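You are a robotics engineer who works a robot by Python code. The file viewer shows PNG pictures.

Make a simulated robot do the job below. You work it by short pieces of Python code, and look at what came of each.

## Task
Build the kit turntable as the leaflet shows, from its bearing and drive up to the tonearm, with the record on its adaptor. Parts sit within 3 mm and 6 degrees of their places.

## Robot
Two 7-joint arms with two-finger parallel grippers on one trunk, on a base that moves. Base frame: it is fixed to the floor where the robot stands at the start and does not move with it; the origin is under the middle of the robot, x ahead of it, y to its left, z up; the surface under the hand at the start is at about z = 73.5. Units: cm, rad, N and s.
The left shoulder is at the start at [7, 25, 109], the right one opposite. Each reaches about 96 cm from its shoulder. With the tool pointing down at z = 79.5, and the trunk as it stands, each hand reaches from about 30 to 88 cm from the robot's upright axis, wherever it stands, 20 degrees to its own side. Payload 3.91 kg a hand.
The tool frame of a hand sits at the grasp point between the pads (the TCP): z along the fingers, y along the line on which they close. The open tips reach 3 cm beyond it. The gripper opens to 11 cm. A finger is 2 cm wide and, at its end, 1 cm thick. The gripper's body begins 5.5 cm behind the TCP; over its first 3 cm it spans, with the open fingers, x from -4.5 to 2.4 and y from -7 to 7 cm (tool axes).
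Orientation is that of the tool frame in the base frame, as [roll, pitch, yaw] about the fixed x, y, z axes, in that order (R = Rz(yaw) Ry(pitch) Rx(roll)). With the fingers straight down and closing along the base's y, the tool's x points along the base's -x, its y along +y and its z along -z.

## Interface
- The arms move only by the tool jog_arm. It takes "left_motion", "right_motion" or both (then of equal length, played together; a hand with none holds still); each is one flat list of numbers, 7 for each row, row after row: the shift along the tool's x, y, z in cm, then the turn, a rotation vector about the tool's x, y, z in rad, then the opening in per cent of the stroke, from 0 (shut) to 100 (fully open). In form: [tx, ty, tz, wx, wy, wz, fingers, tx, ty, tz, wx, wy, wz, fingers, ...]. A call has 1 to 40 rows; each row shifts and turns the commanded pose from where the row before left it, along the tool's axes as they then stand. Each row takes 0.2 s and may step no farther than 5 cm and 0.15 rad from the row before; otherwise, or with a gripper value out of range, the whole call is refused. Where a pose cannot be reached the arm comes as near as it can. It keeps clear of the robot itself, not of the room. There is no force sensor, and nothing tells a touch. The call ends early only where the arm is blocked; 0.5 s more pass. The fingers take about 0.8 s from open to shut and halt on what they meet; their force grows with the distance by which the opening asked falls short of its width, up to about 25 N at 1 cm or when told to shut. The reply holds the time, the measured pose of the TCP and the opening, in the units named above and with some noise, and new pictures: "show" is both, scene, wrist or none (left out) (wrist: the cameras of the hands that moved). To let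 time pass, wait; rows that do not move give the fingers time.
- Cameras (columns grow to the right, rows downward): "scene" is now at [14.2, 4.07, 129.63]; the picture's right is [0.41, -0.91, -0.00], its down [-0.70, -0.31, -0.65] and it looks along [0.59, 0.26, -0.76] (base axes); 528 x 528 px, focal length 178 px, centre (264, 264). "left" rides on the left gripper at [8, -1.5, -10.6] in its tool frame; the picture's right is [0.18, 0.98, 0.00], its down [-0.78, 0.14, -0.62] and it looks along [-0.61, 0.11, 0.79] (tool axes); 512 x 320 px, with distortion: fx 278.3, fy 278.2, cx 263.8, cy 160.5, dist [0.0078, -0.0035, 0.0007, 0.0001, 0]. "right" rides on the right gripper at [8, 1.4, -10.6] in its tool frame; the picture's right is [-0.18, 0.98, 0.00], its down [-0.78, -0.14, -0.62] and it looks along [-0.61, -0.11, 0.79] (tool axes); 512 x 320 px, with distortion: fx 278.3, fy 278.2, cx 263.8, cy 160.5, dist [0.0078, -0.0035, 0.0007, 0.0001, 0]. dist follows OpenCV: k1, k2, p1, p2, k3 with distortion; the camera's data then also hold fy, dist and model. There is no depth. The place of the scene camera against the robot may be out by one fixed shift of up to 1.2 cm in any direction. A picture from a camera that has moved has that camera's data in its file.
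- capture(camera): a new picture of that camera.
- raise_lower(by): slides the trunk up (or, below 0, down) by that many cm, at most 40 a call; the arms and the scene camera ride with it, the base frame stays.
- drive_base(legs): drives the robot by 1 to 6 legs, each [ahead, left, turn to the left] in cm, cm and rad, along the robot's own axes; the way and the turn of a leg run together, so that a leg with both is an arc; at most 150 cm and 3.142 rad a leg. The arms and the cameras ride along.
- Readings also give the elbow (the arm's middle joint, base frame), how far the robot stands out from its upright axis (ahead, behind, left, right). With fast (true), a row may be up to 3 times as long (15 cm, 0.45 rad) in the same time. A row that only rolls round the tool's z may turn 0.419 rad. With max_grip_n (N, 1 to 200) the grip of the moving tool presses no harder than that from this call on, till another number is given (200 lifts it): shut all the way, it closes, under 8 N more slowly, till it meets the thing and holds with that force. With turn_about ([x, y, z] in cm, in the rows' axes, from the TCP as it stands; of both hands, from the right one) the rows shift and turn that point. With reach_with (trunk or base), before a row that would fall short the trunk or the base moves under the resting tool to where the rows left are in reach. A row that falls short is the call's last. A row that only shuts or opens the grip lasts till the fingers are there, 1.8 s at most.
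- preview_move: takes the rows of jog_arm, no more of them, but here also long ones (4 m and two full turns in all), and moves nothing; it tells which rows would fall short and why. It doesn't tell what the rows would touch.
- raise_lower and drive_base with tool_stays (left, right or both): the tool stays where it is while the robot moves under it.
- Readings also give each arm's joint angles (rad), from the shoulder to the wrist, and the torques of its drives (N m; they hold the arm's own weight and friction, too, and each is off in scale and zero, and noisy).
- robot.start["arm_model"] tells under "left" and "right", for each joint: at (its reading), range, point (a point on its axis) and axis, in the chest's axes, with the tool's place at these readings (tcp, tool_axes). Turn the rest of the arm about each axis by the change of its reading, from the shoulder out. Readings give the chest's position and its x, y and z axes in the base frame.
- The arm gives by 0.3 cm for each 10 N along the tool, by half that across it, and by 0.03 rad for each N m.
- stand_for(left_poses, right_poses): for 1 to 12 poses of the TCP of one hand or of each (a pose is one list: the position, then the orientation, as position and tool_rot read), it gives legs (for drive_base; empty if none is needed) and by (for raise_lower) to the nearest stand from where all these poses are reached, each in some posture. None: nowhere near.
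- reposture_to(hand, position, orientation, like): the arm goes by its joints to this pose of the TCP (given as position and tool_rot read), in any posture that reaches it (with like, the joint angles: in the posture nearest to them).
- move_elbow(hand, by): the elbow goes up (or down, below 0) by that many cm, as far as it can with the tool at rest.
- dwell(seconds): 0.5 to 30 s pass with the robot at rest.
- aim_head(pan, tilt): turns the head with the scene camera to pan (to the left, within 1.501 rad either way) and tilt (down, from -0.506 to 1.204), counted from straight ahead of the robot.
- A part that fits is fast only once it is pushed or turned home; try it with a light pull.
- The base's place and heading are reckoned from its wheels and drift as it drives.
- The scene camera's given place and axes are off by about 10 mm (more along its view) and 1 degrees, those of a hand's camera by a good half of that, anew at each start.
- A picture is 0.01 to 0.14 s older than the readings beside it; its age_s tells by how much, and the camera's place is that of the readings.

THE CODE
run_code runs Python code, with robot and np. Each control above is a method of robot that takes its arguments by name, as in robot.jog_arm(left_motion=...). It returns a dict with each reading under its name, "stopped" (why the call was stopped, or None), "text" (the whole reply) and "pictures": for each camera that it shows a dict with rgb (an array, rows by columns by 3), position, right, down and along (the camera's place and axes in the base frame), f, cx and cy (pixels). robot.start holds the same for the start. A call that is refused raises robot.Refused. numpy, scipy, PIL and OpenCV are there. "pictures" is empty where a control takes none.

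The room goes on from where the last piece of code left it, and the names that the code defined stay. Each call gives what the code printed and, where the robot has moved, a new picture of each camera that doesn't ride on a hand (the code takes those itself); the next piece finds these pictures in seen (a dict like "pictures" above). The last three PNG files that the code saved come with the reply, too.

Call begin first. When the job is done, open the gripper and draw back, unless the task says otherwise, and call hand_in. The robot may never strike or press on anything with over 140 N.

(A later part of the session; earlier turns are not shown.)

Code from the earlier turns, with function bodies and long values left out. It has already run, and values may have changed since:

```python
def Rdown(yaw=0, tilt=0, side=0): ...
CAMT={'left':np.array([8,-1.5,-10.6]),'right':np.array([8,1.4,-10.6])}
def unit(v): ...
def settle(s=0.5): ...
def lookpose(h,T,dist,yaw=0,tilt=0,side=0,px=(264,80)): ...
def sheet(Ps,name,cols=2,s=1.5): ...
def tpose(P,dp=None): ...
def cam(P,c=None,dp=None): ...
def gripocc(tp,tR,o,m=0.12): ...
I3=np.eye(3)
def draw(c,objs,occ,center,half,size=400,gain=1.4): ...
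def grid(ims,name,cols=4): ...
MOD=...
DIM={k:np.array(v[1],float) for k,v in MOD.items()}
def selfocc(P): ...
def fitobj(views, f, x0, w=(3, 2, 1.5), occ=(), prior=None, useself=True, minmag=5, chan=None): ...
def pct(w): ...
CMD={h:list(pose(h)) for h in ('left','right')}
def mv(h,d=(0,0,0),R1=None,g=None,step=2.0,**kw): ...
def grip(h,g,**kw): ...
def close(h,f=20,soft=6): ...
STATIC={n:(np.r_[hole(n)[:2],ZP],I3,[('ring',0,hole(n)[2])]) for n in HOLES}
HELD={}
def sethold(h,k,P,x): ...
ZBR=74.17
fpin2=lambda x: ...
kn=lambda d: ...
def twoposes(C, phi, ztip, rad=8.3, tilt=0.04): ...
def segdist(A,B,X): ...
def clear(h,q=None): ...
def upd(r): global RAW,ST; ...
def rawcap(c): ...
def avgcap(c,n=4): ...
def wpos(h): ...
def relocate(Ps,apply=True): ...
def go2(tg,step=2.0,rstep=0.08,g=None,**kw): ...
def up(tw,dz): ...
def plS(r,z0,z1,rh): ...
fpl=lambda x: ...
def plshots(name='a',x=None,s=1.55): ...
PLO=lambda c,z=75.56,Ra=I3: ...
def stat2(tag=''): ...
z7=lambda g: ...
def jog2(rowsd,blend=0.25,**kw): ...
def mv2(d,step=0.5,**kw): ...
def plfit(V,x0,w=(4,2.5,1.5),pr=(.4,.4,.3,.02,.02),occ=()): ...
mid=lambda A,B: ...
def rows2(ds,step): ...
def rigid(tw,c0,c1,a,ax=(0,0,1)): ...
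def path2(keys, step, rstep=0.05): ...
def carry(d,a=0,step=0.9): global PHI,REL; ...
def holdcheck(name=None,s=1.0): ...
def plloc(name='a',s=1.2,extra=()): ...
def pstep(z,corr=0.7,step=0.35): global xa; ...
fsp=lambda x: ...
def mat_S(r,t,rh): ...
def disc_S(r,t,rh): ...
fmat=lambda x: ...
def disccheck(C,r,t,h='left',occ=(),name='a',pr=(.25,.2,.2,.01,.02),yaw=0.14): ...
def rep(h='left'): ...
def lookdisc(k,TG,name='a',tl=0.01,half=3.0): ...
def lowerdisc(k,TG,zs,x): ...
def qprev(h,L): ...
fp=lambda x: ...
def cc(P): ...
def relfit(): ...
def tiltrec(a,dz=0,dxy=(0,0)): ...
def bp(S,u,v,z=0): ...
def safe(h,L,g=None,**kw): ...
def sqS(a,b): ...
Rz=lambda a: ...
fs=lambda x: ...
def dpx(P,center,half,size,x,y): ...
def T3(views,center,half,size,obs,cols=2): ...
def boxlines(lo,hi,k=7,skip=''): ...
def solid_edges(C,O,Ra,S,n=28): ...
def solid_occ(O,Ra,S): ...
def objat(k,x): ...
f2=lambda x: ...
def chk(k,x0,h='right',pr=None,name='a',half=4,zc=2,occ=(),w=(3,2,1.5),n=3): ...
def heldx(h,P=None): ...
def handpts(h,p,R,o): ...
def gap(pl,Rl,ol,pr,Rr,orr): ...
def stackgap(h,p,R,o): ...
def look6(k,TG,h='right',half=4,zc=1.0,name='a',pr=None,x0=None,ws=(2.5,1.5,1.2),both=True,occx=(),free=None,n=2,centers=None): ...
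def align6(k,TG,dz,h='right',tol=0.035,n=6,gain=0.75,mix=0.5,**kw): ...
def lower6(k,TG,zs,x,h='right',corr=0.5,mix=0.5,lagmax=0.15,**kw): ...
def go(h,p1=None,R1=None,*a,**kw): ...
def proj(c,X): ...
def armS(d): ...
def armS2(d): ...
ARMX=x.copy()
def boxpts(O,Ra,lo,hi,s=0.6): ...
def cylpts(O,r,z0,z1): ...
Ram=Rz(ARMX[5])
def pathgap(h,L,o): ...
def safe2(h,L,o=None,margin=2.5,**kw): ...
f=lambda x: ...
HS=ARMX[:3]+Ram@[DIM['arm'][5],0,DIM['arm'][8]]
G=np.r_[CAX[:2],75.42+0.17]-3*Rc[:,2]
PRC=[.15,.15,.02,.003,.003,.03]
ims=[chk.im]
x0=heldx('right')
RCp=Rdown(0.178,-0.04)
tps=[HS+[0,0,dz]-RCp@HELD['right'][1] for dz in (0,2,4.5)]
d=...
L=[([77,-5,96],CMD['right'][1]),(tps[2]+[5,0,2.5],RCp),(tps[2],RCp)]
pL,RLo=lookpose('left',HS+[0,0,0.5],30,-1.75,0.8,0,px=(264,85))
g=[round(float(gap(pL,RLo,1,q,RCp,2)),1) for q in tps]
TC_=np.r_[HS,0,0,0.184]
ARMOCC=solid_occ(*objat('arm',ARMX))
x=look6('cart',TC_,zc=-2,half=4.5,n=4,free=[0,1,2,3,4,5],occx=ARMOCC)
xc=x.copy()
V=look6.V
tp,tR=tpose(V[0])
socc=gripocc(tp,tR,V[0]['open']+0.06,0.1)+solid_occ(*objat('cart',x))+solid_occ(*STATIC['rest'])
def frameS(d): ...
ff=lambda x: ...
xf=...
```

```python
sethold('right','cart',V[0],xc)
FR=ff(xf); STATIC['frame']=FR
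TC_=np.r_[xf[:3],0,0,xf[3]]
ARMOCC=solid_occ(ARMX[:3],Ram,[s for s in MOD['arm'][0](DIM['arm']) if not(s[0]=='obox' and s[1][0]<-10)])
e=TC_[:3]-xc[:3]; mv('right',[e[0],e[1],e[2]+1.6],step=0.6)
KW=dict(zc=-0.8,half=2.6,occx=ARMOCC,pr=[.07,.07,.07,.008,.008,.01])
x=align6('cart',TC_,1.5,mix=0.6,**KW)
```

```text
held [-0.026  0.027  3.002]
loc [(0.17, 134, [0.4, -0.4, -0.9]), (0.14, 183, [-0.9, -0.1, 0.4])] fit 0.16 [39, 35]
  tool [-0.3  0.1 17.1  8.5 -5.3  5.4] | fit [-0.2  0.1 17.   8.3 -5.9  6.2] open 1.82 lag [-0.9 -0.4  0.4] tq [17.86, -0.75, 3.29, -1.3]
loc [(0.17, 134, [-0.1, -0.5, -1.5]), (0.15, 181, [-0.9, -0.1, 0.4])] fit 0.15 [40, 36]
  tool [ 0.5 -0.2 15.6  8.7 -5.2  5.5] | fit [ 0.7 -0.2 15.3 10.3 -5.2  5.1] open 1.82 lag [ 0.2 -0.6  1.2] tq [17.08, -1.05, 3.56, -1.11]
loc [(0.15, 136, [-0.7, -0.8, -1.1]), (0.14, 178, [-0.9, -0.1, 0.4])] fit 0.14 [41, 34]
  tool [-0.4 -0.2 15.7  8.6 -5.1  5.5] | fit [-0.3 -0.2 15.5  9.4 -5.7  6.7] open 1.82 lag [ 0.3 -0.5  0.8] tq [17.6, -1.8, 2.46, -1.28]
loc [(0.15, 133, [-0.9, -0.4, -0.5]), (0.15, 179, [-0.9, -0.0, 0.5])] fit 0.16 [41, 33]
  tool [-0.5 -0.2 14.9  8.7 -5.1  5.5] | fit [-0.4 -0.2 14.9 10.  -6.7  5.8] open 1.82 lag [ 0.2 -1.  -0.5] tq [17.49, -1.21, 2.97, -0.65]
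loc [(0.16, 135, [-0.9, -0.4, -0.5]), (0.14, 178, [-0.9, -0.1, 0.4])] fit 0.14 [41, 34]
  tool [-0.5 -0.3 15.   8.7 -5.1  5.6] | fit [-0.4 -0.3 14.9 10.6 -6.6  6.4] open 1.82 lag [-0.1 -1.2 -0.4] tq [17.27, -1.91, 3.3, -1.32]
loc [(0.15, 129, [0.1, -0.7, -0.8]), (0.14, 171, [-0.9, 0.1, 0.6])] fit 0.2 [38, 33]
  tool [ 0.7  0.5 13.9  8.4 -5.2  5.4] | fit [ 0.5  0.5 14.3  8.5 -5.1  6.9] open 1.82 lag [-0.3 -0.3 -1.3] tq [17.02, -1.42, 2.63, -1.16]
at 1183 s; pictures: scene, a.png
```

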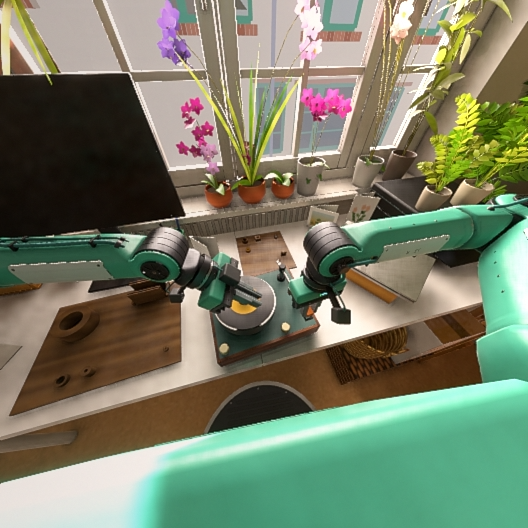

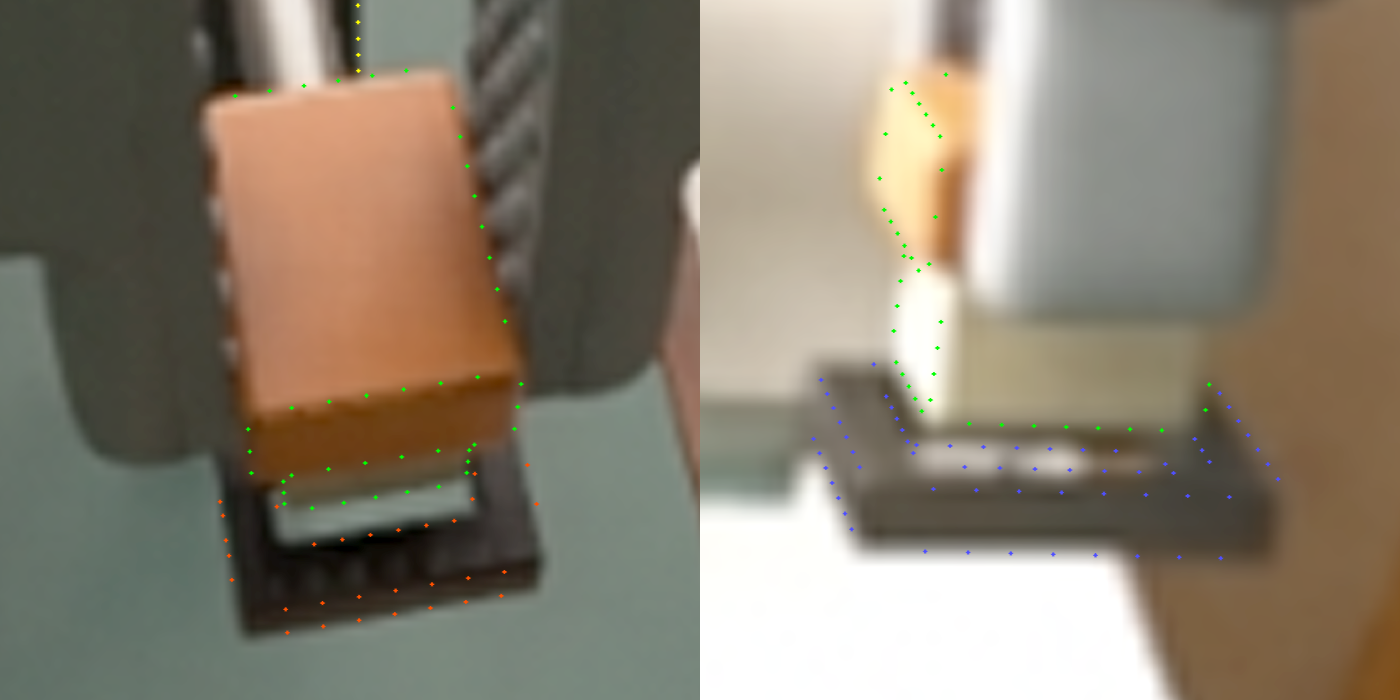

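```python
x=lower6('cart',TC_,[1.25,1.0],x,mix=0.6,corr=0.55,**KW)
```

```text
loc [(0.14, 135, [-0.1, -0.2, -0.7]), (0.14, 172, [-0.9, -0.0, 0.5])] fit 0.16 [38, 34]
  tool [ 0.6  0.4 13.4  8.5 -5.1  5.5] | fit [ 0.5  0.3 13.5  7.8 -4.5  8.2] open 1.82 lag [ 0.1 -0.7 -0.2] tq [17.22, -0.89, 3.3, -1.02]
loc [(0.15, 123, [-0.2, 0.1, -0.6]), (0.12, 157, [-0.9, -0.1, 0.5])] fit 0.26 [40, 23]
  tool [ 0.2  0.2  9.3  8.3 -5.   5.6] | fit [ 0.   0.2  9.6  6.8 -3.9  6.4] open 1.82 lag [ 0.2 -1.  -0.9] tq [16.65, -1.28, 3.31, -0.95]
at 1186 s; pictures: scene, a.png
```

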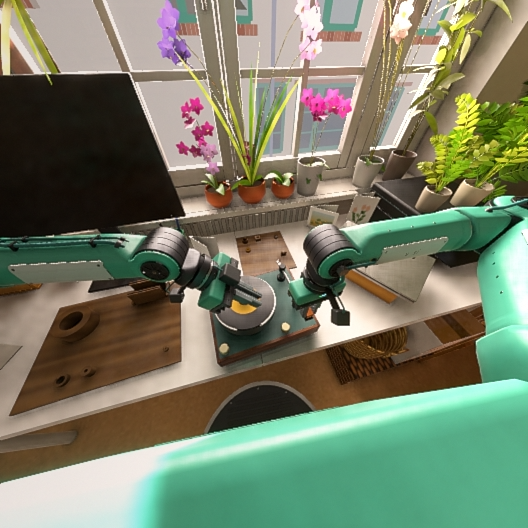

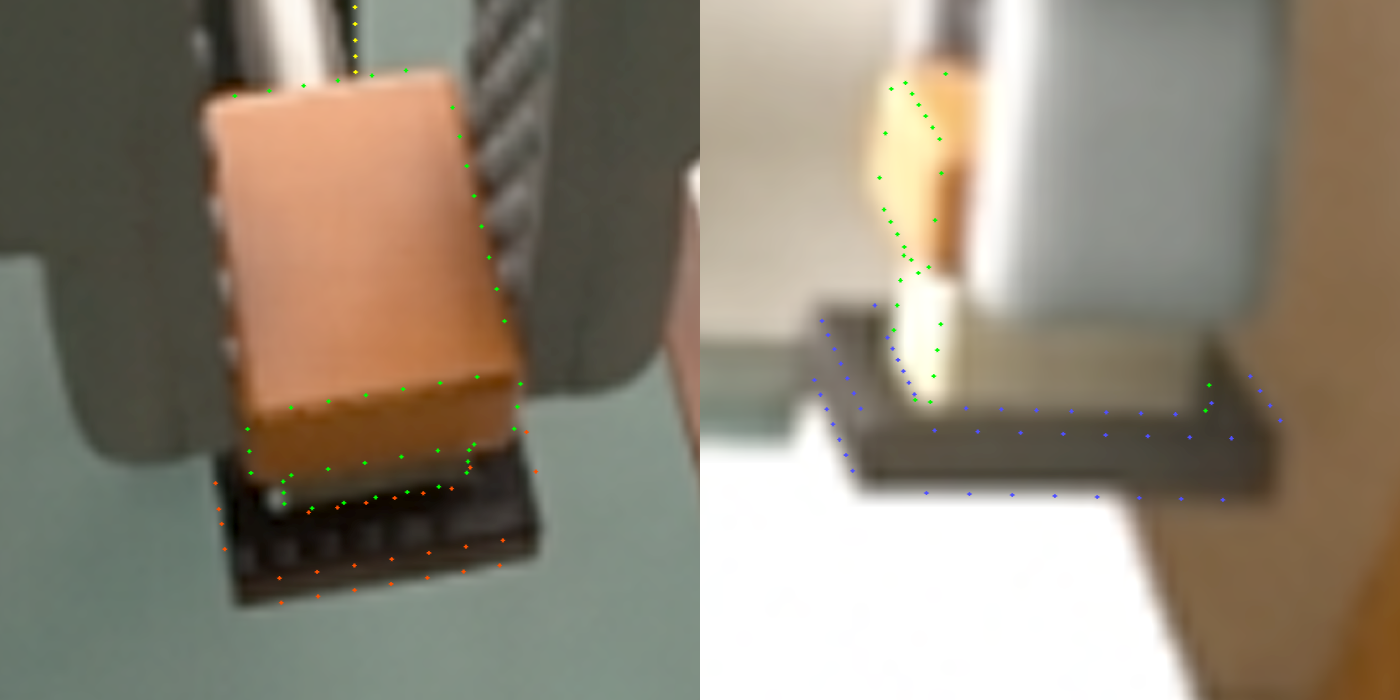

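```python
x=lower6('cart',TC_,[0.65,0.35,0.15],x,mix=0.5,corr=0.4,**KW)
if x[2]-TC_[2]<0.3:
    grip('right',pct(3.4),max_grip_n=6); settle(); mv('right',[0,0,3.5],step=0.6)
    x=look6('cart',TC_,x0=TC_,n=4,zc=-0.2,half=3,occx=ARMOCC,pr=[.15,.15,.15,.03,.03,.03]); CARX=x.copy(); sheet(look6.V,'b',cols=2,s=1.8)
```

```text
loc [(0.16, 127, [0.1, -0.9, -0.8]), (0.15, 158, [-0.5, 0.2, 0.6])] fit 0.19 [26, 19]
  tool [-0.7  0.   6.6  8.3 -4.8  5.9] | fit [-0.6  0.   6.3  8.2 -2.3  4.6] open 1.82 lag [-1.  -0.1 -0.5] tq [17.34, -1.18, 2.93, -0.67]
loc [(0.15, 128, [0.1, -0.1, -1.0]), (0.12, 155, [-0.8, -0.1, 0.5])] fit 0.31 [29, 28]
  tool [ 0.4 -0.2  4.1  8.1 -4.9  5.9] | fit [ 0.2 -0.2  4.2  8.2 -3.3  5.3] open 1.82 lag [-0.2 -1.   0.2] tq [17.97, -0.55, 3.03, -1.11]
loc [(0.19, 129, [-0.0, -0.0, -1.0]), (0.14, 147, [-0.8, -0.1, 0.5])] fit 0.22 [31, 25]
  tool [ 0.5 -0.2  0.9  7.9 -4.5  6.1] | fit [ 0.1 -0.2  1.5  7.3 -1.1  4. ] open 1.82 lag [ 0.2 -1.2 -0.4] tq [18.56, -1.08, 3.64, -1.49]
loc [(0.13, 195, [0.4, -0.2, -0.4]), (0.13, 153, [-0.8, 0.0, 0.5])] fit 0.26 [40, 56]
  tool [0. 0. 0. 0. 0. 0.] | fit [ -0.1  -0.9   0.5 -37.8  -6.1  -2.9] open 3.44 lag [-0.3 -0.1 -1.4] tq [16.88, -1.12, 3.31, -1.61]
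at 1192 s; pictures: scene, a.png, b.png
```

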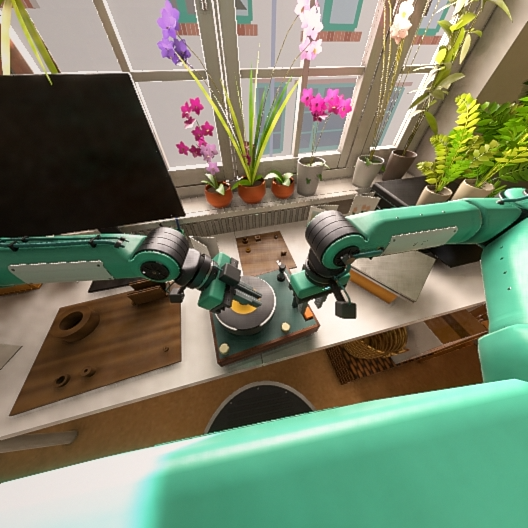

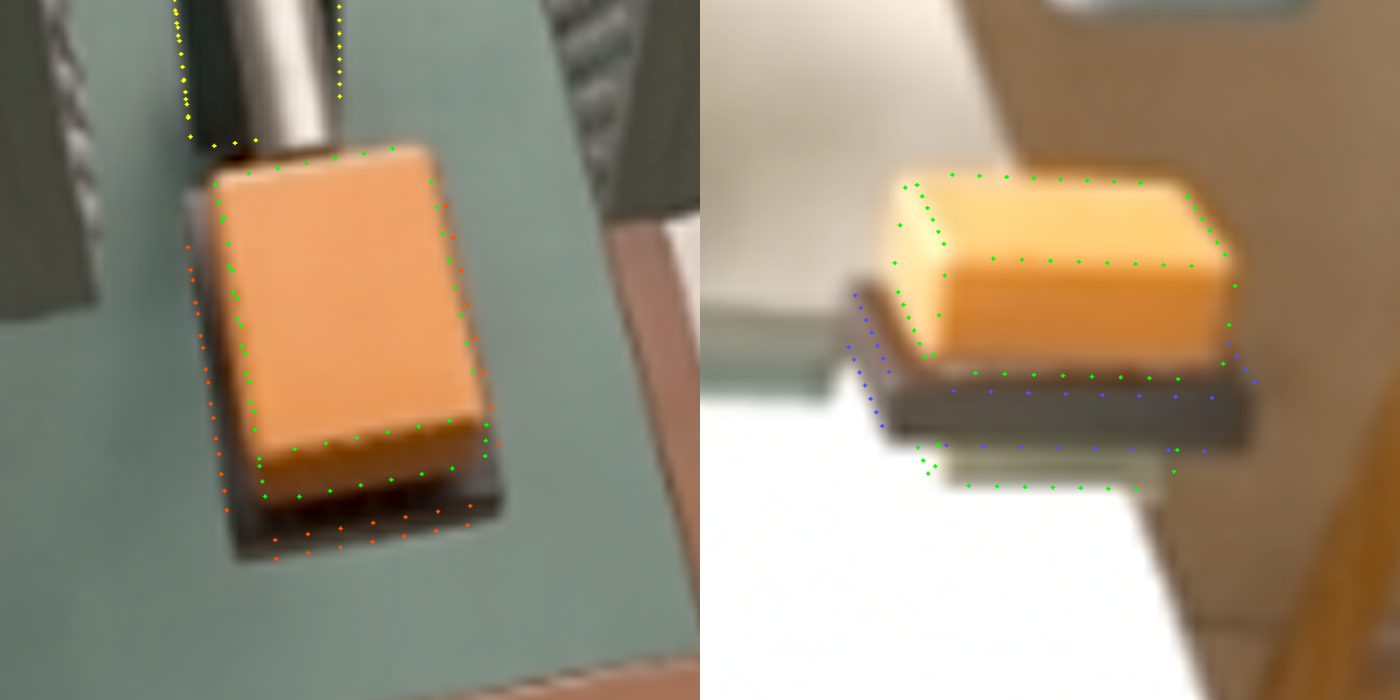

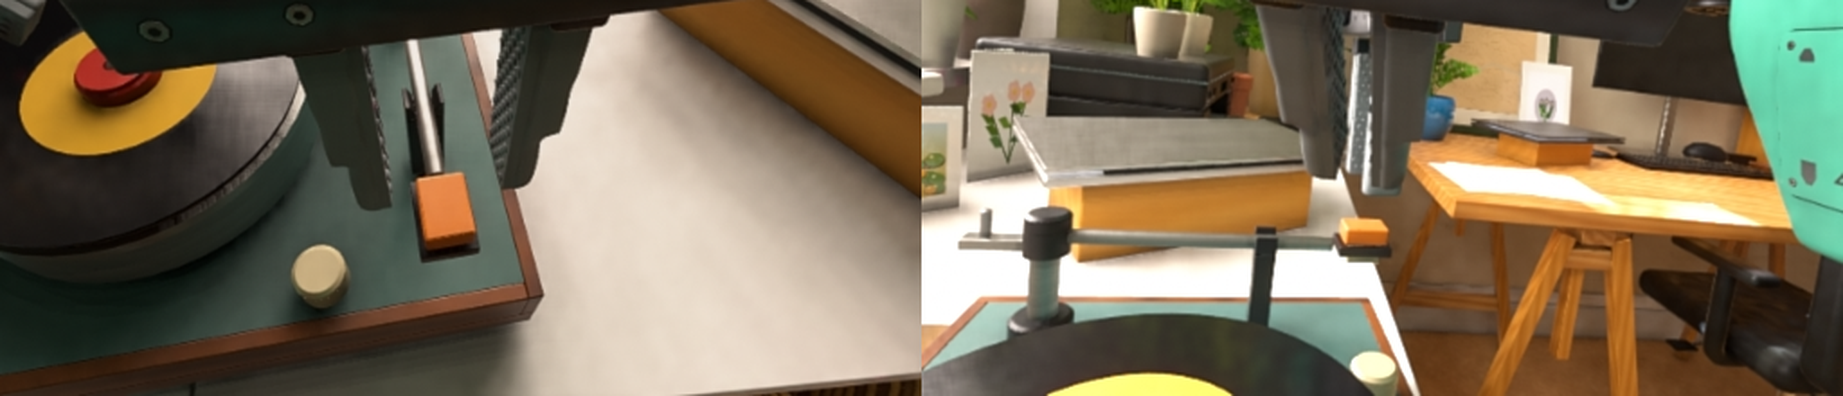

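```python
del STATIC['frame']
mv('right',[0,0,3]); safe2('left',[([52,16,99],Rdown(-1.5,0.6))])
WX=np.array([82.3,4.85,ZBR]); Rw=Rdown(0.1,0.04); G=np.r_[WX[:2],ZBR+0.25]-3*Rw[:,2]; print(G)
print(safe2('right',[([60,-8,97],Rw),([78,0,95],Rw),(G+[0,0,8],Rw),(G+[0,0,3.5],Rw)],o=3.8,max_grip_n=25)); go('right',G+[0,0,1.8],Rw,step=0.6)
x=chk('weight',WX,zc=0.6,half=2.6,pr=[.25,.25,.02],w=(5,3,2,1.5))
```

```text
[82.181  4.838 77.418]
(3.0, 14.1)
weight [82.301  4.809 74.176] origin in tool [ 0.193 -0.075  4.986] z axis in tool [-0.042 -0.004 -0.999] x axis [-0.994 -0.097  0.042] med 0.18 [72] open 3.8 lag [ 0.7  0.2 -0.6]
at 1203 s; pictures: scene, a.png
```

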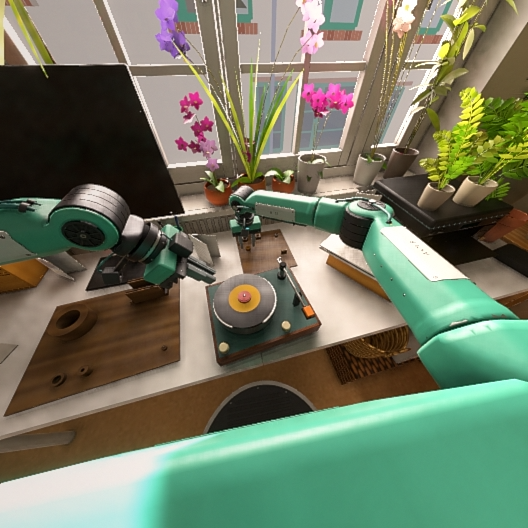

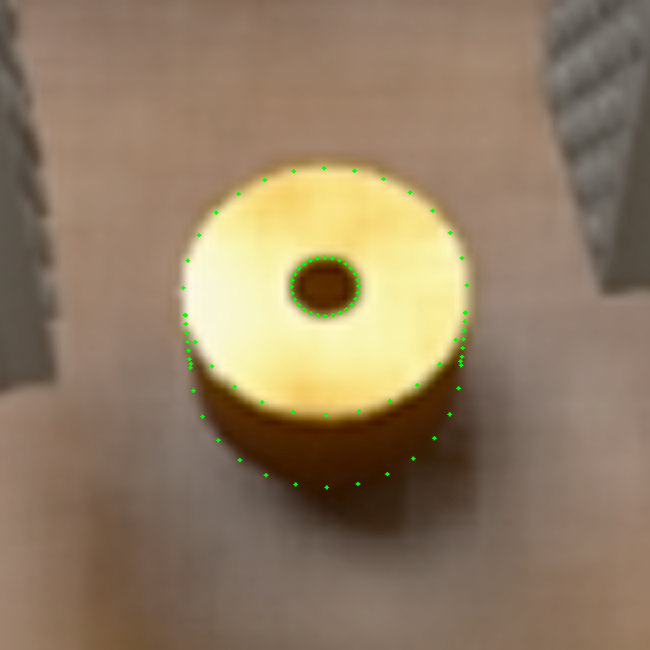

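```python
go('right',G+[-0.04,-0.04,0.05],Rw,step=0.5)
PRW=[.15,.15,.02]
x=chk('weight',x,zc=0.6,half=2.6,pr=PRW); ims=[chk.im]
tp,tR=tpose(chk.P); d=tR.T@(x[:3]-tp); print('d',d)
if abs(d[1])>0.07: mv('right',tR[:,1]*d[1]*0.8)
close('right',18,soft=4)
x=chk('weight',x,zc=0.6,half=2.6,pr=PRW); ims.append(chk.im); sethold('right','weight',chk.P,x)
mv('right',[0,0,2.5],step=0.4)
settle(0.5); x0=heldx('right')[:5]; print(x0)
x=chk('weight',x0,zc=0.6,half=2.6,pr=[.1,.1,.03,.01,.01]); ims.append(chk.im); grid(ims,'a',3)
TW=np.r_[ARMX[:3]+Ram@[DIM['arm'][16],0,0.85],0,0]; RWp=Rdown(0.18,0.04); print('TW',TW)
tps=[TW[:3]+[0,0,dz]-RWp@HELD['right'][1] for dz in (0,2,4.5)]; print(tps)
for yw,tl,d,row in [(-1.4,0.9,28,85),(-1.0,0.85,27,85),(-0.8,0.8,27,85),(-1.8,0.9,28,85)]:
    p,R=lookpose('left',TW[:3]+[0,0,1],d,yw,tl,0,px=(264,row))
    print(yw,tl,p.round(1),(p+R@CAMT['left']).round(1),'gap',[round(float(gap(p,R,1,q,RWp,2.2)),1) for q in tps],pathgap('left',[(p+[0,4,2],R),(p,R)],1),qprev('left',[(p+[0,4,2],R),(p,R)])[:70])
```

```text
weight [82.259  4.762 74.179] origin in tool [ 0.026 -0.128  3.133] z axis in tool [-0.042 -0.004 -0.999] x axis [-0.994 -0.097  0.042] med 0.2 [73] open 3.8 lag [-0.1  0.6 -1.3]
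d [ 0.026 -0.128  3.133]
closed 2.18 2.09
weight [82.413  4.796 74.195] origin in tool [-0.046 -0.011  3.371] z axis in tool [-0.036  0.001 -0.999] x axis [-0.994 -0.105  0.036] med 0.3 [51] open 2.09 lag [0.9 0.6 1.2]
held [-0.046 -0.011  3.371]
[82.502  4.677 76.493 -0.    -0.   ]
weight [82.471  4.74  76.516  0.    -0.008] origin in tool [-0.027 -0.005  3.319] z axis in tool [-0.028  0.001 -1.   ] x axis [-0.994 -0.105  0.027] med 0.2 [59] open 2.09 lag [ 1.7  0.  -1.1]
TW [64.372 -4.632 85.241  0.     0.   ]
[array([64.192, -4.653, 88.608]), array([64.192, -4.653, 90.608]), array([64.192, -4.653, 93.108])]
-1.4 0.9 [61.6  8.7 93.6] [57.9 21.5 94. ] gap [3.9, 5.0, 6.9] (6.8, 7.0) every row is in reach
-1.0 0.85 [57.5  5.5 94. ] [49.  15.8 95. ] gap [2.2, 3.6, 5.5] (6.9, 10.4) every row is in reach
-0.8 0.8 [55.9  3.6 94.6] [45.6 12.  96.2] gap [1.8, 3.1, 4.0] (7.7, 11.9) every row is in reach
-1.8 0.9 [67.   8.7 93.6] [68.6 22.  94. ] gap [3.1, 4.5, 6.5] (5.1, 2.0) every row is in reach
at 1211 s; pictures: scene, a.png
```

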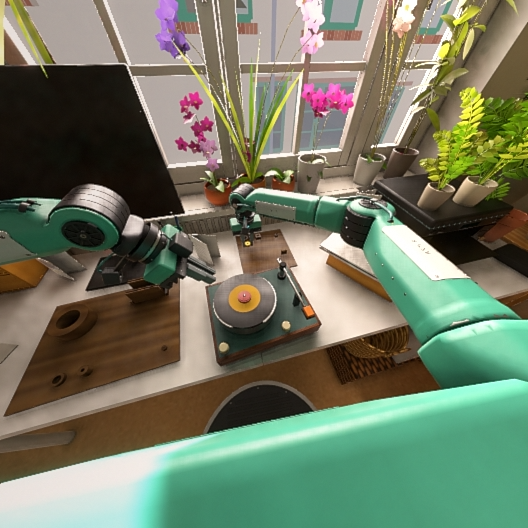

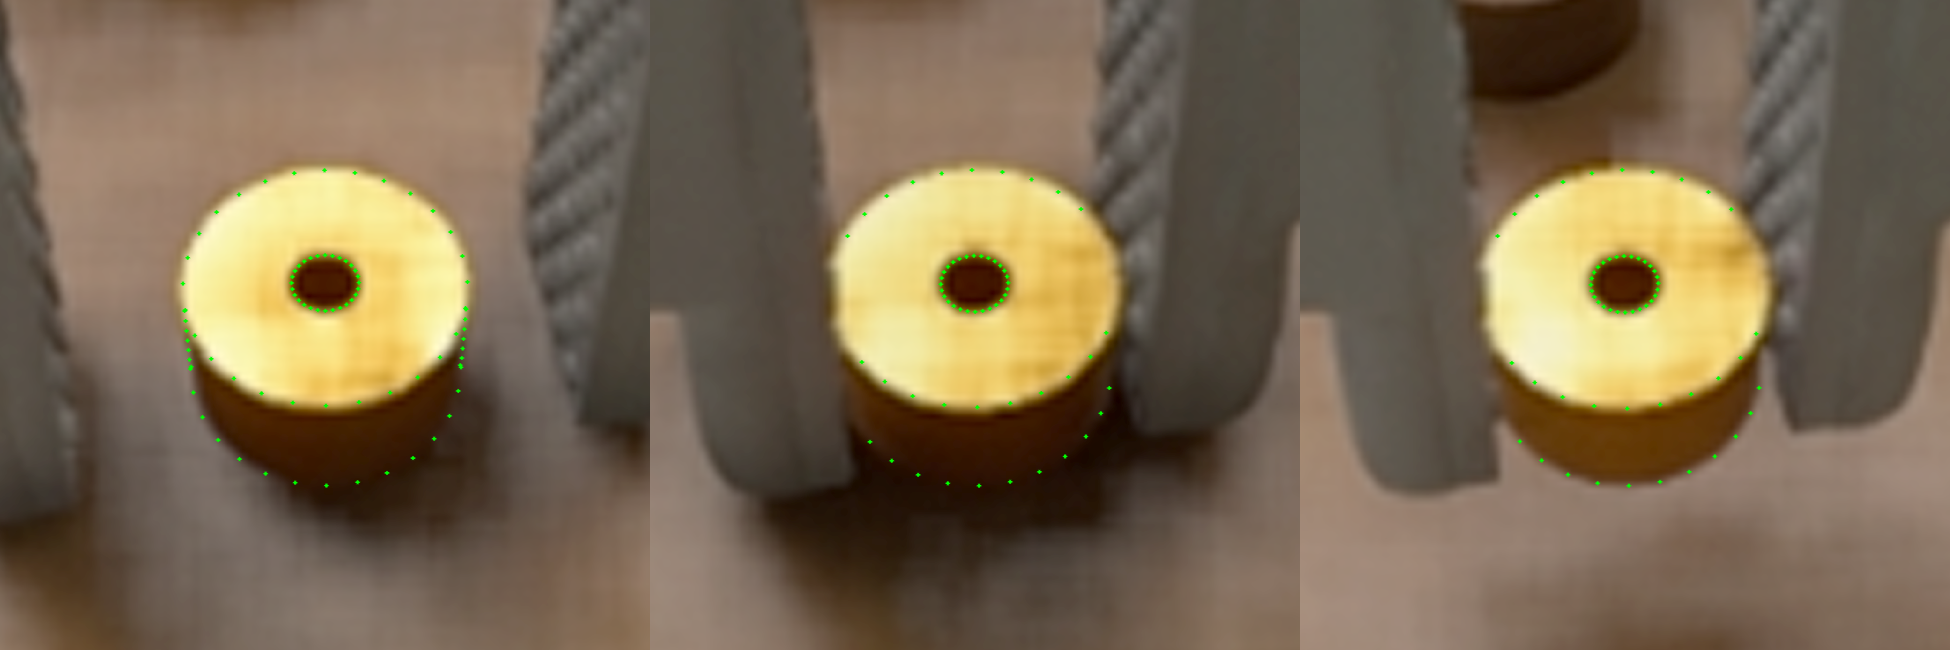

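```python
pL,RLo=lookpose('left',TW[:3]+[0,0,1],28.7,-1.0,0.85,0,px=(264,80)); g=[round(float(gap(pL,RLo,1,q,RWp,2.2)),1) for q in tps]; print(pL,g); assert min(g)>3
print(safe2('right',[([81,3,94],Rw),(tps[2]+[3,0,1],RWp),(tps[2],RWp)])); print(safe2('left',[(pL+[0,4,2],RLo),(pL,RLo)],o=1)); rep('left'); rep('right')
ARMOCC=solid_occ(*objat('arm',ARMX))
x=look6('weight',TW,zc=-2,half=4.5,n=4,free=[0,1,2],occx=ARMOCC); xw=x.copy()
V=look6.V; tp,tR=tpose(V[0]); socc=gripocc(tp,tR,V[0]['open']+0.06,0.1)+solid_occ(*objat('weight',x))
xa=fitobj(V,lambda x:objat('arm',x),ARMX,w=(2.5,1.5,1.2),occ=socc+solid_occ(*STATIC['rest'])+solid_occ(*objat('cart',CARX)),prior=[.1,.1,.1,.02,.005,.005]); print('arm',xa,fitobj.info['med'],fitobj.info['n'])
fp=lambda x:(np.r_[x[:2],85.3],I3,[('cyl_s',0.05,1.2,x[2])])
xp=fitobj(V,fp,np.r_[TW[:2],0.225],w=(2,1.5,1.2),occ=socc+solid_occ(xa[:3],I3,[('occ',0,2.2,1.1)]),prior=[.1,.1,.02]); print('pin',xp,fitobj.info, 'by arm model',xa[:3]+Rz(xa[5])@[DIM['arm'][16],0,0.85])
grid([draw(cam(Q),[objat('weight',xw),fp(xp),objat('arm',xa)],socc[:-1]+selfocc(Q),TW[:3]+[0,0,2.5],4,700) for Q in V],'a',2)
```

```text
[56.633  6.668 94.983] [3.2, 3.9, 5.7]
(3.5, 13.6)
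(7.3, 5.8)
[56.7  6.6 95. ] elbow [ 51.  56. 109.] [1.569, 0.651, -1.599, 2.342, 0.915, -0.935, 0.908] leaflet [24.3 24.3] open 0.97
[64.3 -4.8 93.1] elbow [ 51. -40. 109.] [1.593, 0.656, -1.499, 1.939, -1.56, 1.62, -2.035] leaflet [ 85.3 101.1] open 2.09
dims [1.128 1.182 0.282]
loc [(0.09, 75, [0.6, -0.2, -1.2]), (0.16, 58, [-1.5, 1.4, -0.4])] fit 0.07 [58, 0]
  tool [ 1.8 -0.7 42.8  6.2 -1.9] | fit [ 2.  -0.7 42.9  4.7 -2.1] open 2.09 lag [ 0.8 -0.3 -0.7] tq [22.52, -2.16, 6.18, -2.36]
arm [61.688 -5.159 84.393  0.003 -0.001  0.183] 0.22583575300675257 [66, 86]
pin [64.403 -4.662  0.231] {'med': 0.11986723682367822, 'n': [14, 14], 'sd': array([0.018, 0.008, 0.007])} by arm model [64.365 -4.663 85.243]
at 1218 s; pictures: scene, a.png
```

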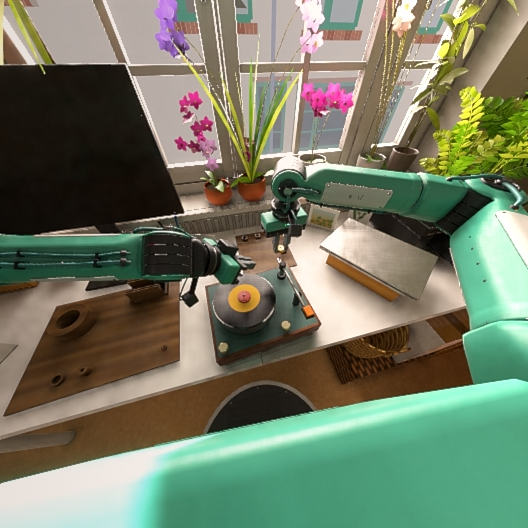

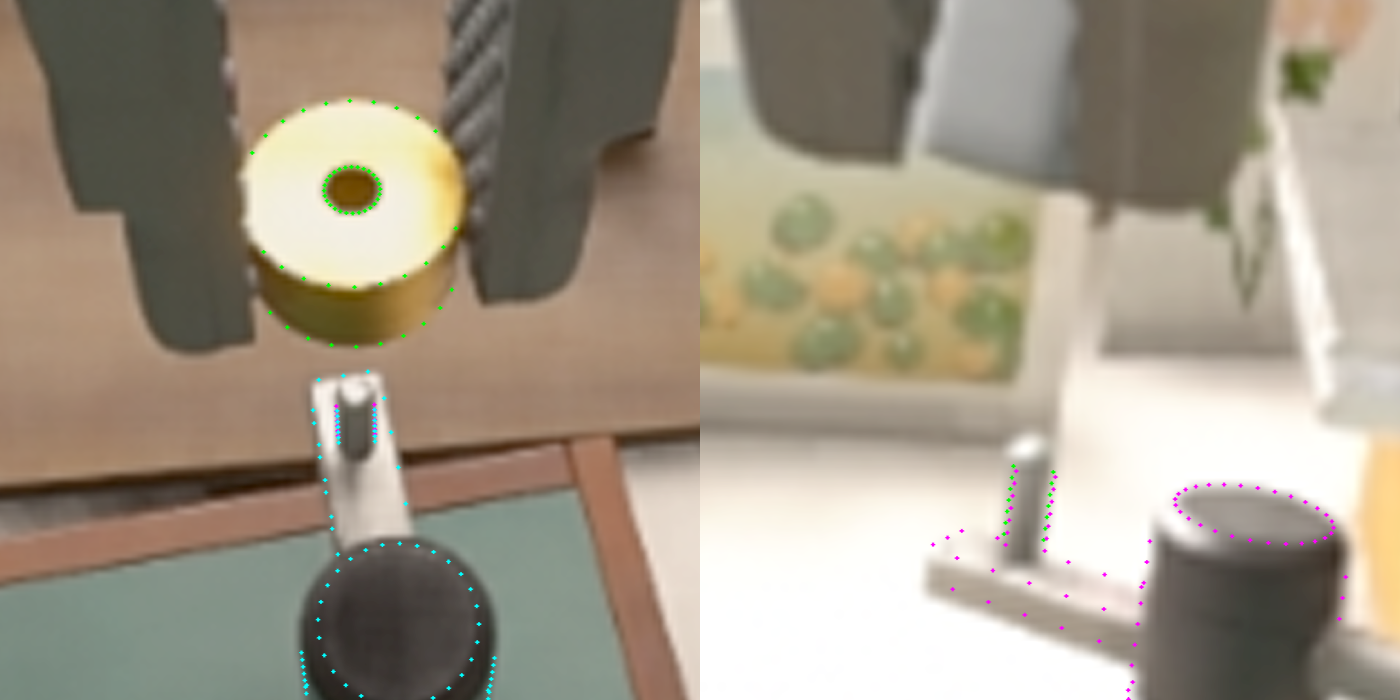

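```python
sethold('right','weight',V[0],xw)
STATIC['hub']=(xa[:3].copy(),Rz(xa[5]),[('cyl_b',0,2.02,1.084),('ring',2.22,0.877),('occ',0,2.2,0.877)]); STATIC['tpin']=fp(xp)
TW=np.r_[xp[:2],85.17,0,0]
ARMOCC=solid_occ(xa[:3],Rz(xa[5]),[s for s in MOD['arm'][0](DIM['arm']) if s[0] in('xcyl','obox')])
e=TW[:3]-xw[:3]; mv('right',[e[0],e[1],e[2]+1.85],step=0.6)
KW=dict(zc=-0.2,half=2.6,occx=ARMOCC,pr=[.07,.07,.07,.008,.008])
x=align6('weight',TW,1.75,mix=0.6,tol=0.04,**KW)
```

```text
held [-0.061 -0.013  3.362]
loc [(0.16, 118, [0.9, -0.6, -0.6]), (0.25, 124, [-1.6, 1.8, -0.4])] fit 0.09 [58, 11]
  tool [-1.3 -0.6 18.8  4.7 -2.9] | fit [-1.6 -0.6 19.2  4.3 -2.2] open 2.09 lag [-0.9 -0.5 -1. ] tq [22.74, -1.81, 5.94, -1.33]
loc [(0.15, 115, [1.5, -0.2, -1.7]), (0.19, 124, [-1.6, 1.8, -0.4])] fit 0.08 [58, 10]
  tool [-0.4  0.3 17.3  5.4 -2.5] | fit [-0.6  0.3 17.7  5.  -2.9] open 2.09 lag [-1.7 -0.5 -0.2] tq [22.56, -1.56, 5.8, -1.46]
loc [(0.16, 114, [1.5, -0.1, -1.6]), (0.22, 124, [-1.6, 1.9, -0.4])] fit 0.08 [58, 10]
  tool [-0.4  0.3 17.4  5.2 -2.5] | fit [-0.6  0.3 17.8  4.7 -3. ] open 2.09 lag [-2.1 -0.3 -0.2] tq [23.57, -1.81, 5.77, -1.72]
loc [(0.13, 117, [0.5, 0.0, -1.0]), (0.2, 125, [-1.6, 1.8, -0.4])] fit 0.08 [57, 11]
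  tool [ 0.6  0.2 18.3  5.4 -2.4] | fit [ 0.4  0.1 18.7  4.8 -2.1] open 2.09 lag [-0.5 -0.4  0.2] tq [23.25, -1.75, 5.72, -1.1]
loc [(0.14, 118, [1.3, -0.0, -1.2]), (0.22, 122, [-1.6, 1.9, -0.4])] fit 0.08 [58, 10]
  tool [ 0.5 -0.8 17.1  5.4 -2.6] | fit [ 0.3 -0.8 17.5  5.3 -2.3] open 2.09 lag [-1.  -1.2 -0.1] tq [22.23, -1.15, 5.46, -1.54]
loc [(0.18, 117, [0.3, -0.2, -1.5]), (0.21, 122, [-1.7, 1.9, -0.4])] fit 0.08 [58, 9]
  tool [-0.2  0.5 15.6  5.4 -3.6] | fit [-0.4  0.5 16.   5.2 -4.3] open 2.09 lag [-0.5 -0.4 -1.2] tq [22.52, -0.96, 5.36, -0.89]
at 1224 s; pictures: scene, a.png
```

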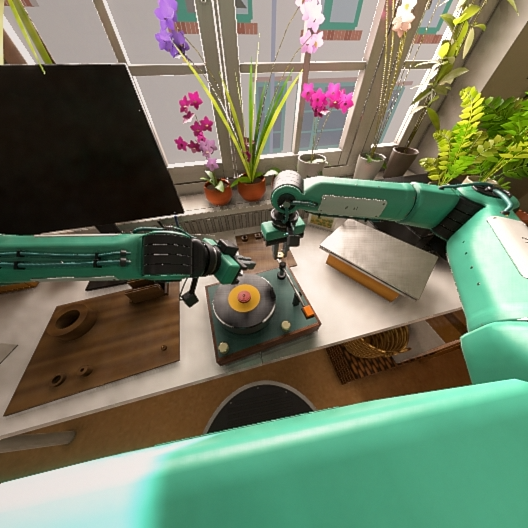

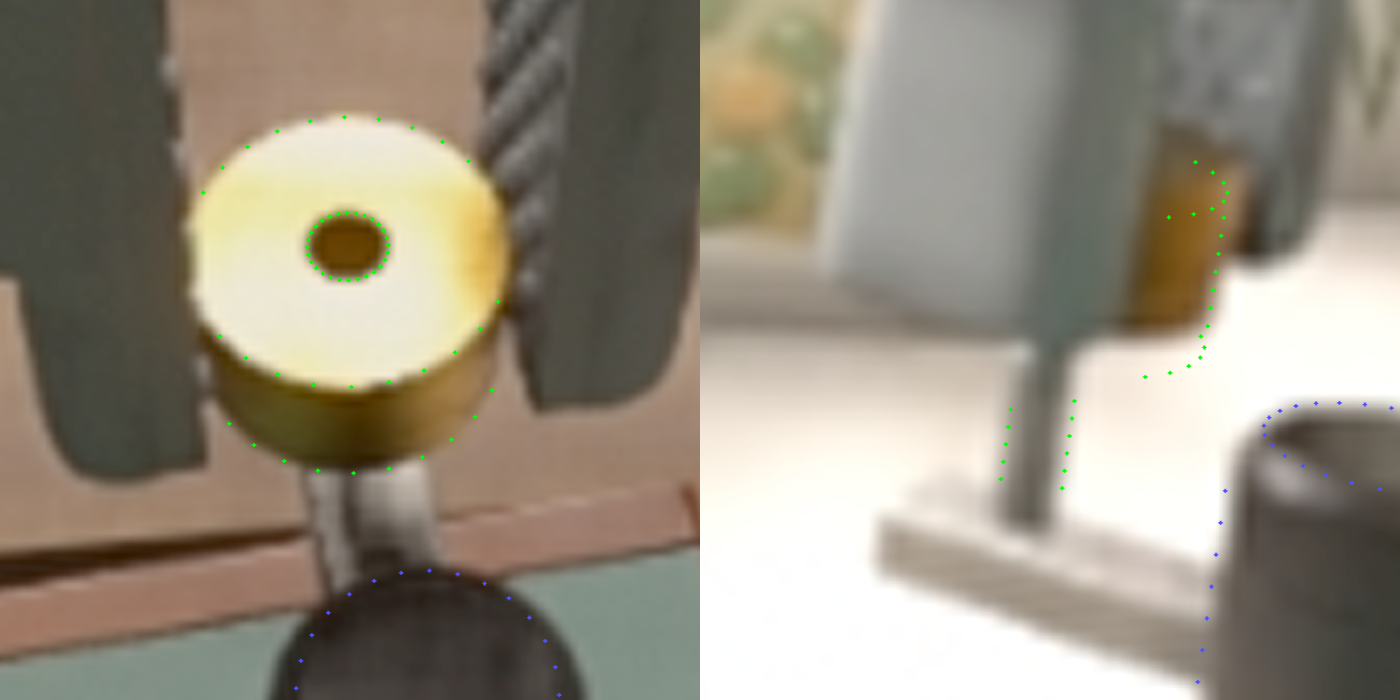

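```python
DIM['weight']=np.array([1.107,1.2,0.275])
x0=x.copy(); cpos=cam(look6.V[0])['position']; x0[:3]+=unit(cpos-x[:3])*0.33
KW2=dict(KW); KW2['pr']=[.2,.2,.2,.008,.008]
x=look6('weight',TW,x0=x0,n=5,free=[0,1,2],**KW2); sethold('right','weight',look6.V[0],x)
```

```text
dims [1.104 1.145 0.277]
loc [(0.18, 116, [0.2, -0.3, -1.3]), (0.2, 121, [-1.6, 1.9, -0.4])] fit 0.08 [59, 18]
  tool [-2.1  0.4 18.6  5.3 -4. ] | fit [-2.1  0.4 19.   6.5 -4.1] open 2.09 lag [-0.5 -0.4 -1.2] tq [22.68, -1.13, 5.25, -1.52]
held [0.113 0.017 3.036]
at 1225 s; pictures: scene, a.png
```

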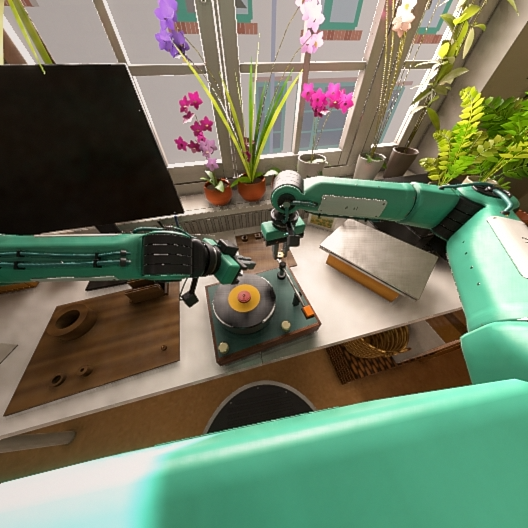

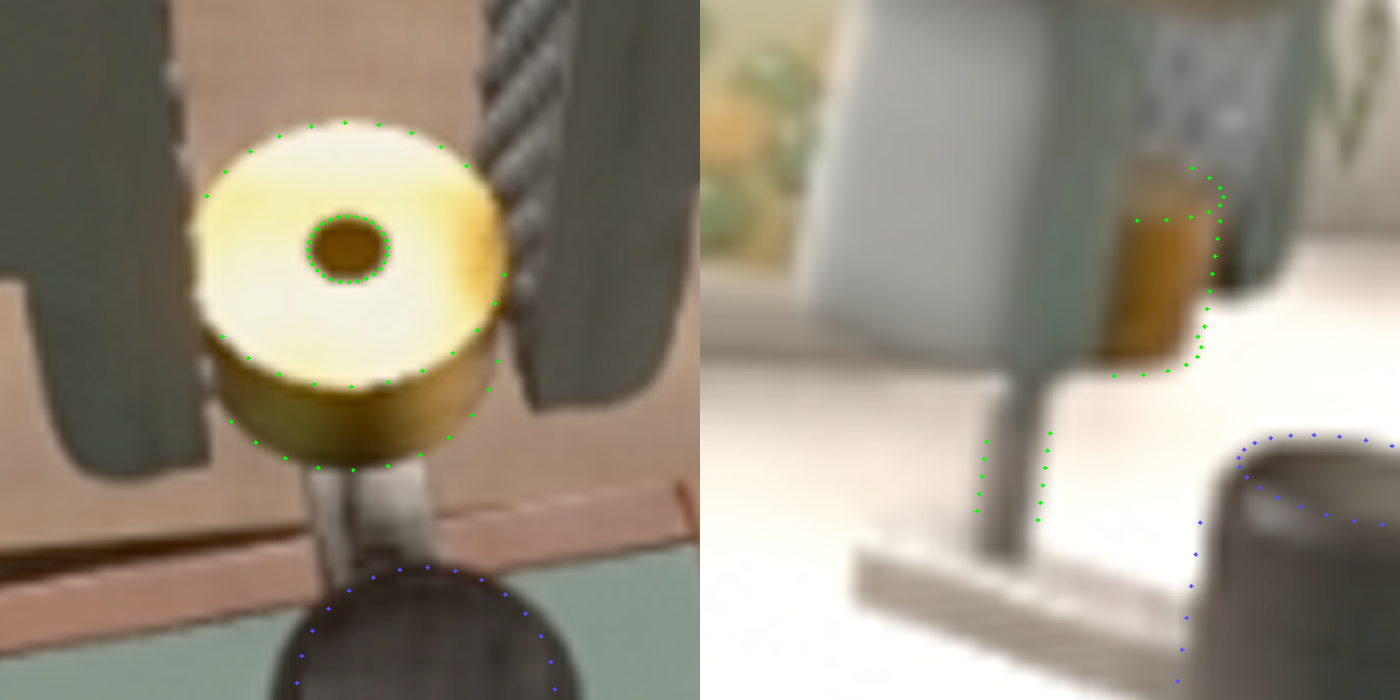

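```python
mv('right',[0.18,-0.03,-0.1],step=0.3)
x=align6('weight',TW,1.75,mix=0.5,tol=0.04,n=4,**KW)
```

```text
loc [(0.19, 118, [0.5, 0.6, -1.0]), (0.2, 120, [-1.7, 1.9, -0.4])] fit 0.09 [59, 20]
  tool [-0.3  0.1 18.2  6.4 -3.9] | fit [-0.2  0.1 18.1  7.3 -4.2] open 2.09 lag [-0.6 -1.2 -1.4] tq [22.88, -1.62, 5.62, -1.52]
at 1226 s; pictures: scene, a.png
```

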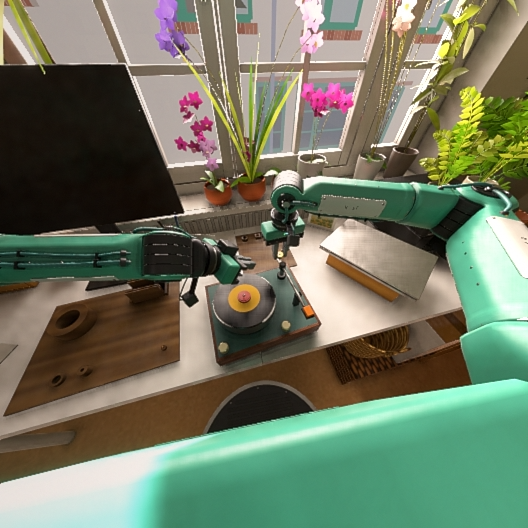

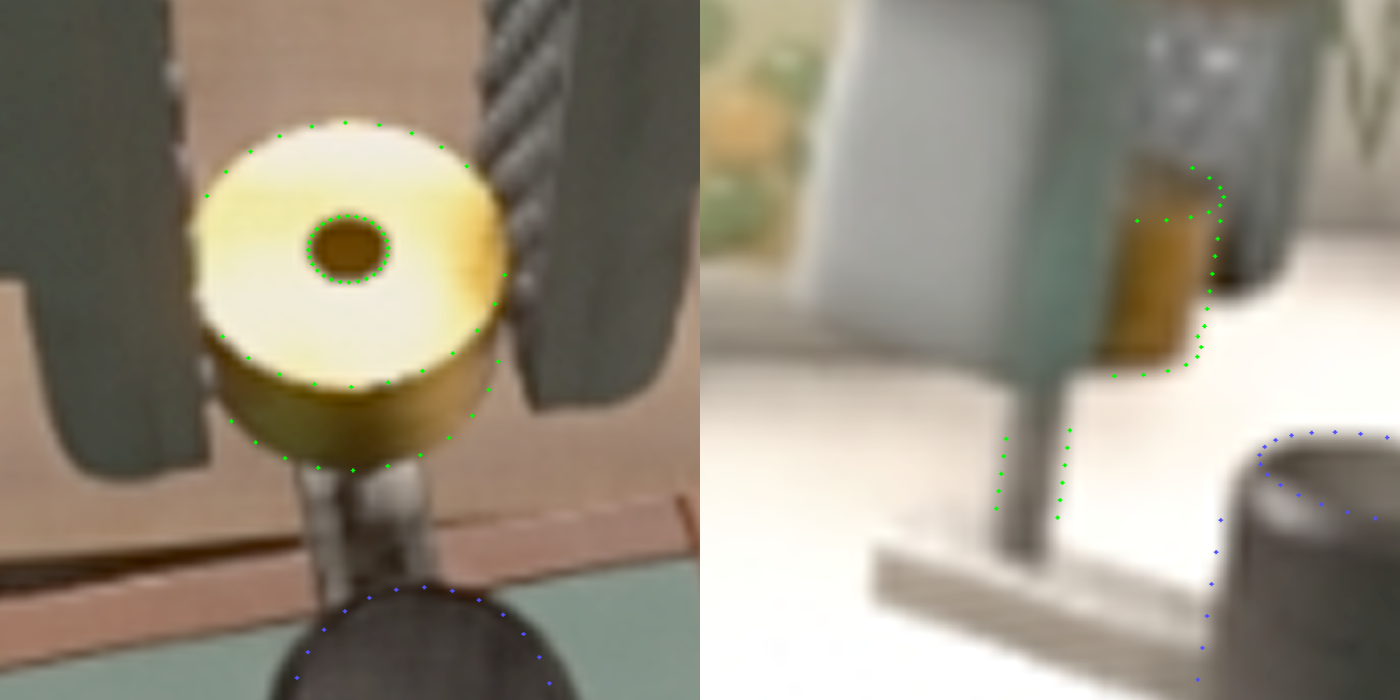

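```python
def cartpx(P):
    c=cam(P); u,v=proj(c,CARX[:3]+[0,0,0.5])[0]; u,v=int(u),int(v); r0,r1,c0,c1=max(v-22,0),v+22,max(u-25,0),u+25
    im=c['rgb'][r0:r1,c0:c1].astype(float); w=np.clip(im[...,0]-im[...,2]-90,0,None)
    yy,xx=np.mgrid[r0:r0+im.shape[0],c0:c0+im.shape[1]]; return np.array([(w*xx).sum(),(w*yy).sum()])/max(w.sum(),1e-6)
c0=cartpx(look6.V[1]); print(c0)
for z in [1.55,1.35,1.15,0.9]:
    x=lower6('weight',TW,[z],x,corr=0.5,**KW); d=cartpx(look6.V[1])-c0; print('   cartridge px',d.round(2))
    if np.abs(d).max()>1.0 or x[2]-TW[2]-z>0.15: break
sheet(look6.V,'b',cols=2,s=1.8)
```

```text
[26.54   8.725]
loc [(0.18, 117, [1.4, -0.9, -0.8]), (0.21, 119, [-1.6, 1.9, -0.4])] fit 0.08 [59, 19]
  tool [-0.3  0.2 16.2  6.3 -3.9] | fit [-0.1  0.2 15.9  7.2 -5. ] open 2.09 lag [-1.7  0.5 -0.9] tq [22.76, -1.85, 6.21, -1.67]
   cartridge px [0.03 0.02]
loc [(0.21, 115, [1.0, -0.4, -1.0]), (0.23, 112, [-1.7, 2.1, -0.3])] fit 0.1 [59, 20]
  tool [-0.2  0.3 13.6  6.3 -3.9] | fit [-0.1  0.3 13.5  8.1 -4.4] open 2.09 lag [-1.3  0.1 -0.7] tq [22.94, -2.43, 5.81, -1.28]
   cartridge px [-0.12 -0.12]
loc [(0.18, 118, [0.8, 0.6, -1.5]), (0.22, 108, [-1.7, 2.1, -0.3])] fit 0.09 [58, 21]
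  tool [-0.3  0.3 11.8  6.4 -3.8] | fit [-0.1  0.4 11.5  8.6 -5.4] open 2.09 lag [-1.3 -0.7  0.1] tq [22.91, -2.01, 5.75, -1.6]
   cartridge px [-0.09  0.33]
loc [(0.23, 113, [0.4, -0.0, -0.4]), (0.24, 113, [-1.7, 2.1, -0.4])] fit 0.09 [59, 17]
  tool [ 0.1 -0.4  9.2  6.4 -3.9] | fit [ 0.5 -0.4  8.6  8.4 -6.2] open 2.09 lag [-0.5 -0.6 -1. ] tq [23.27, -1.26, 5.8, -0.9]
   cartridge px [ 0.11 -0.11]
at 1230 s; pictures: scene, a.png, b.png
```

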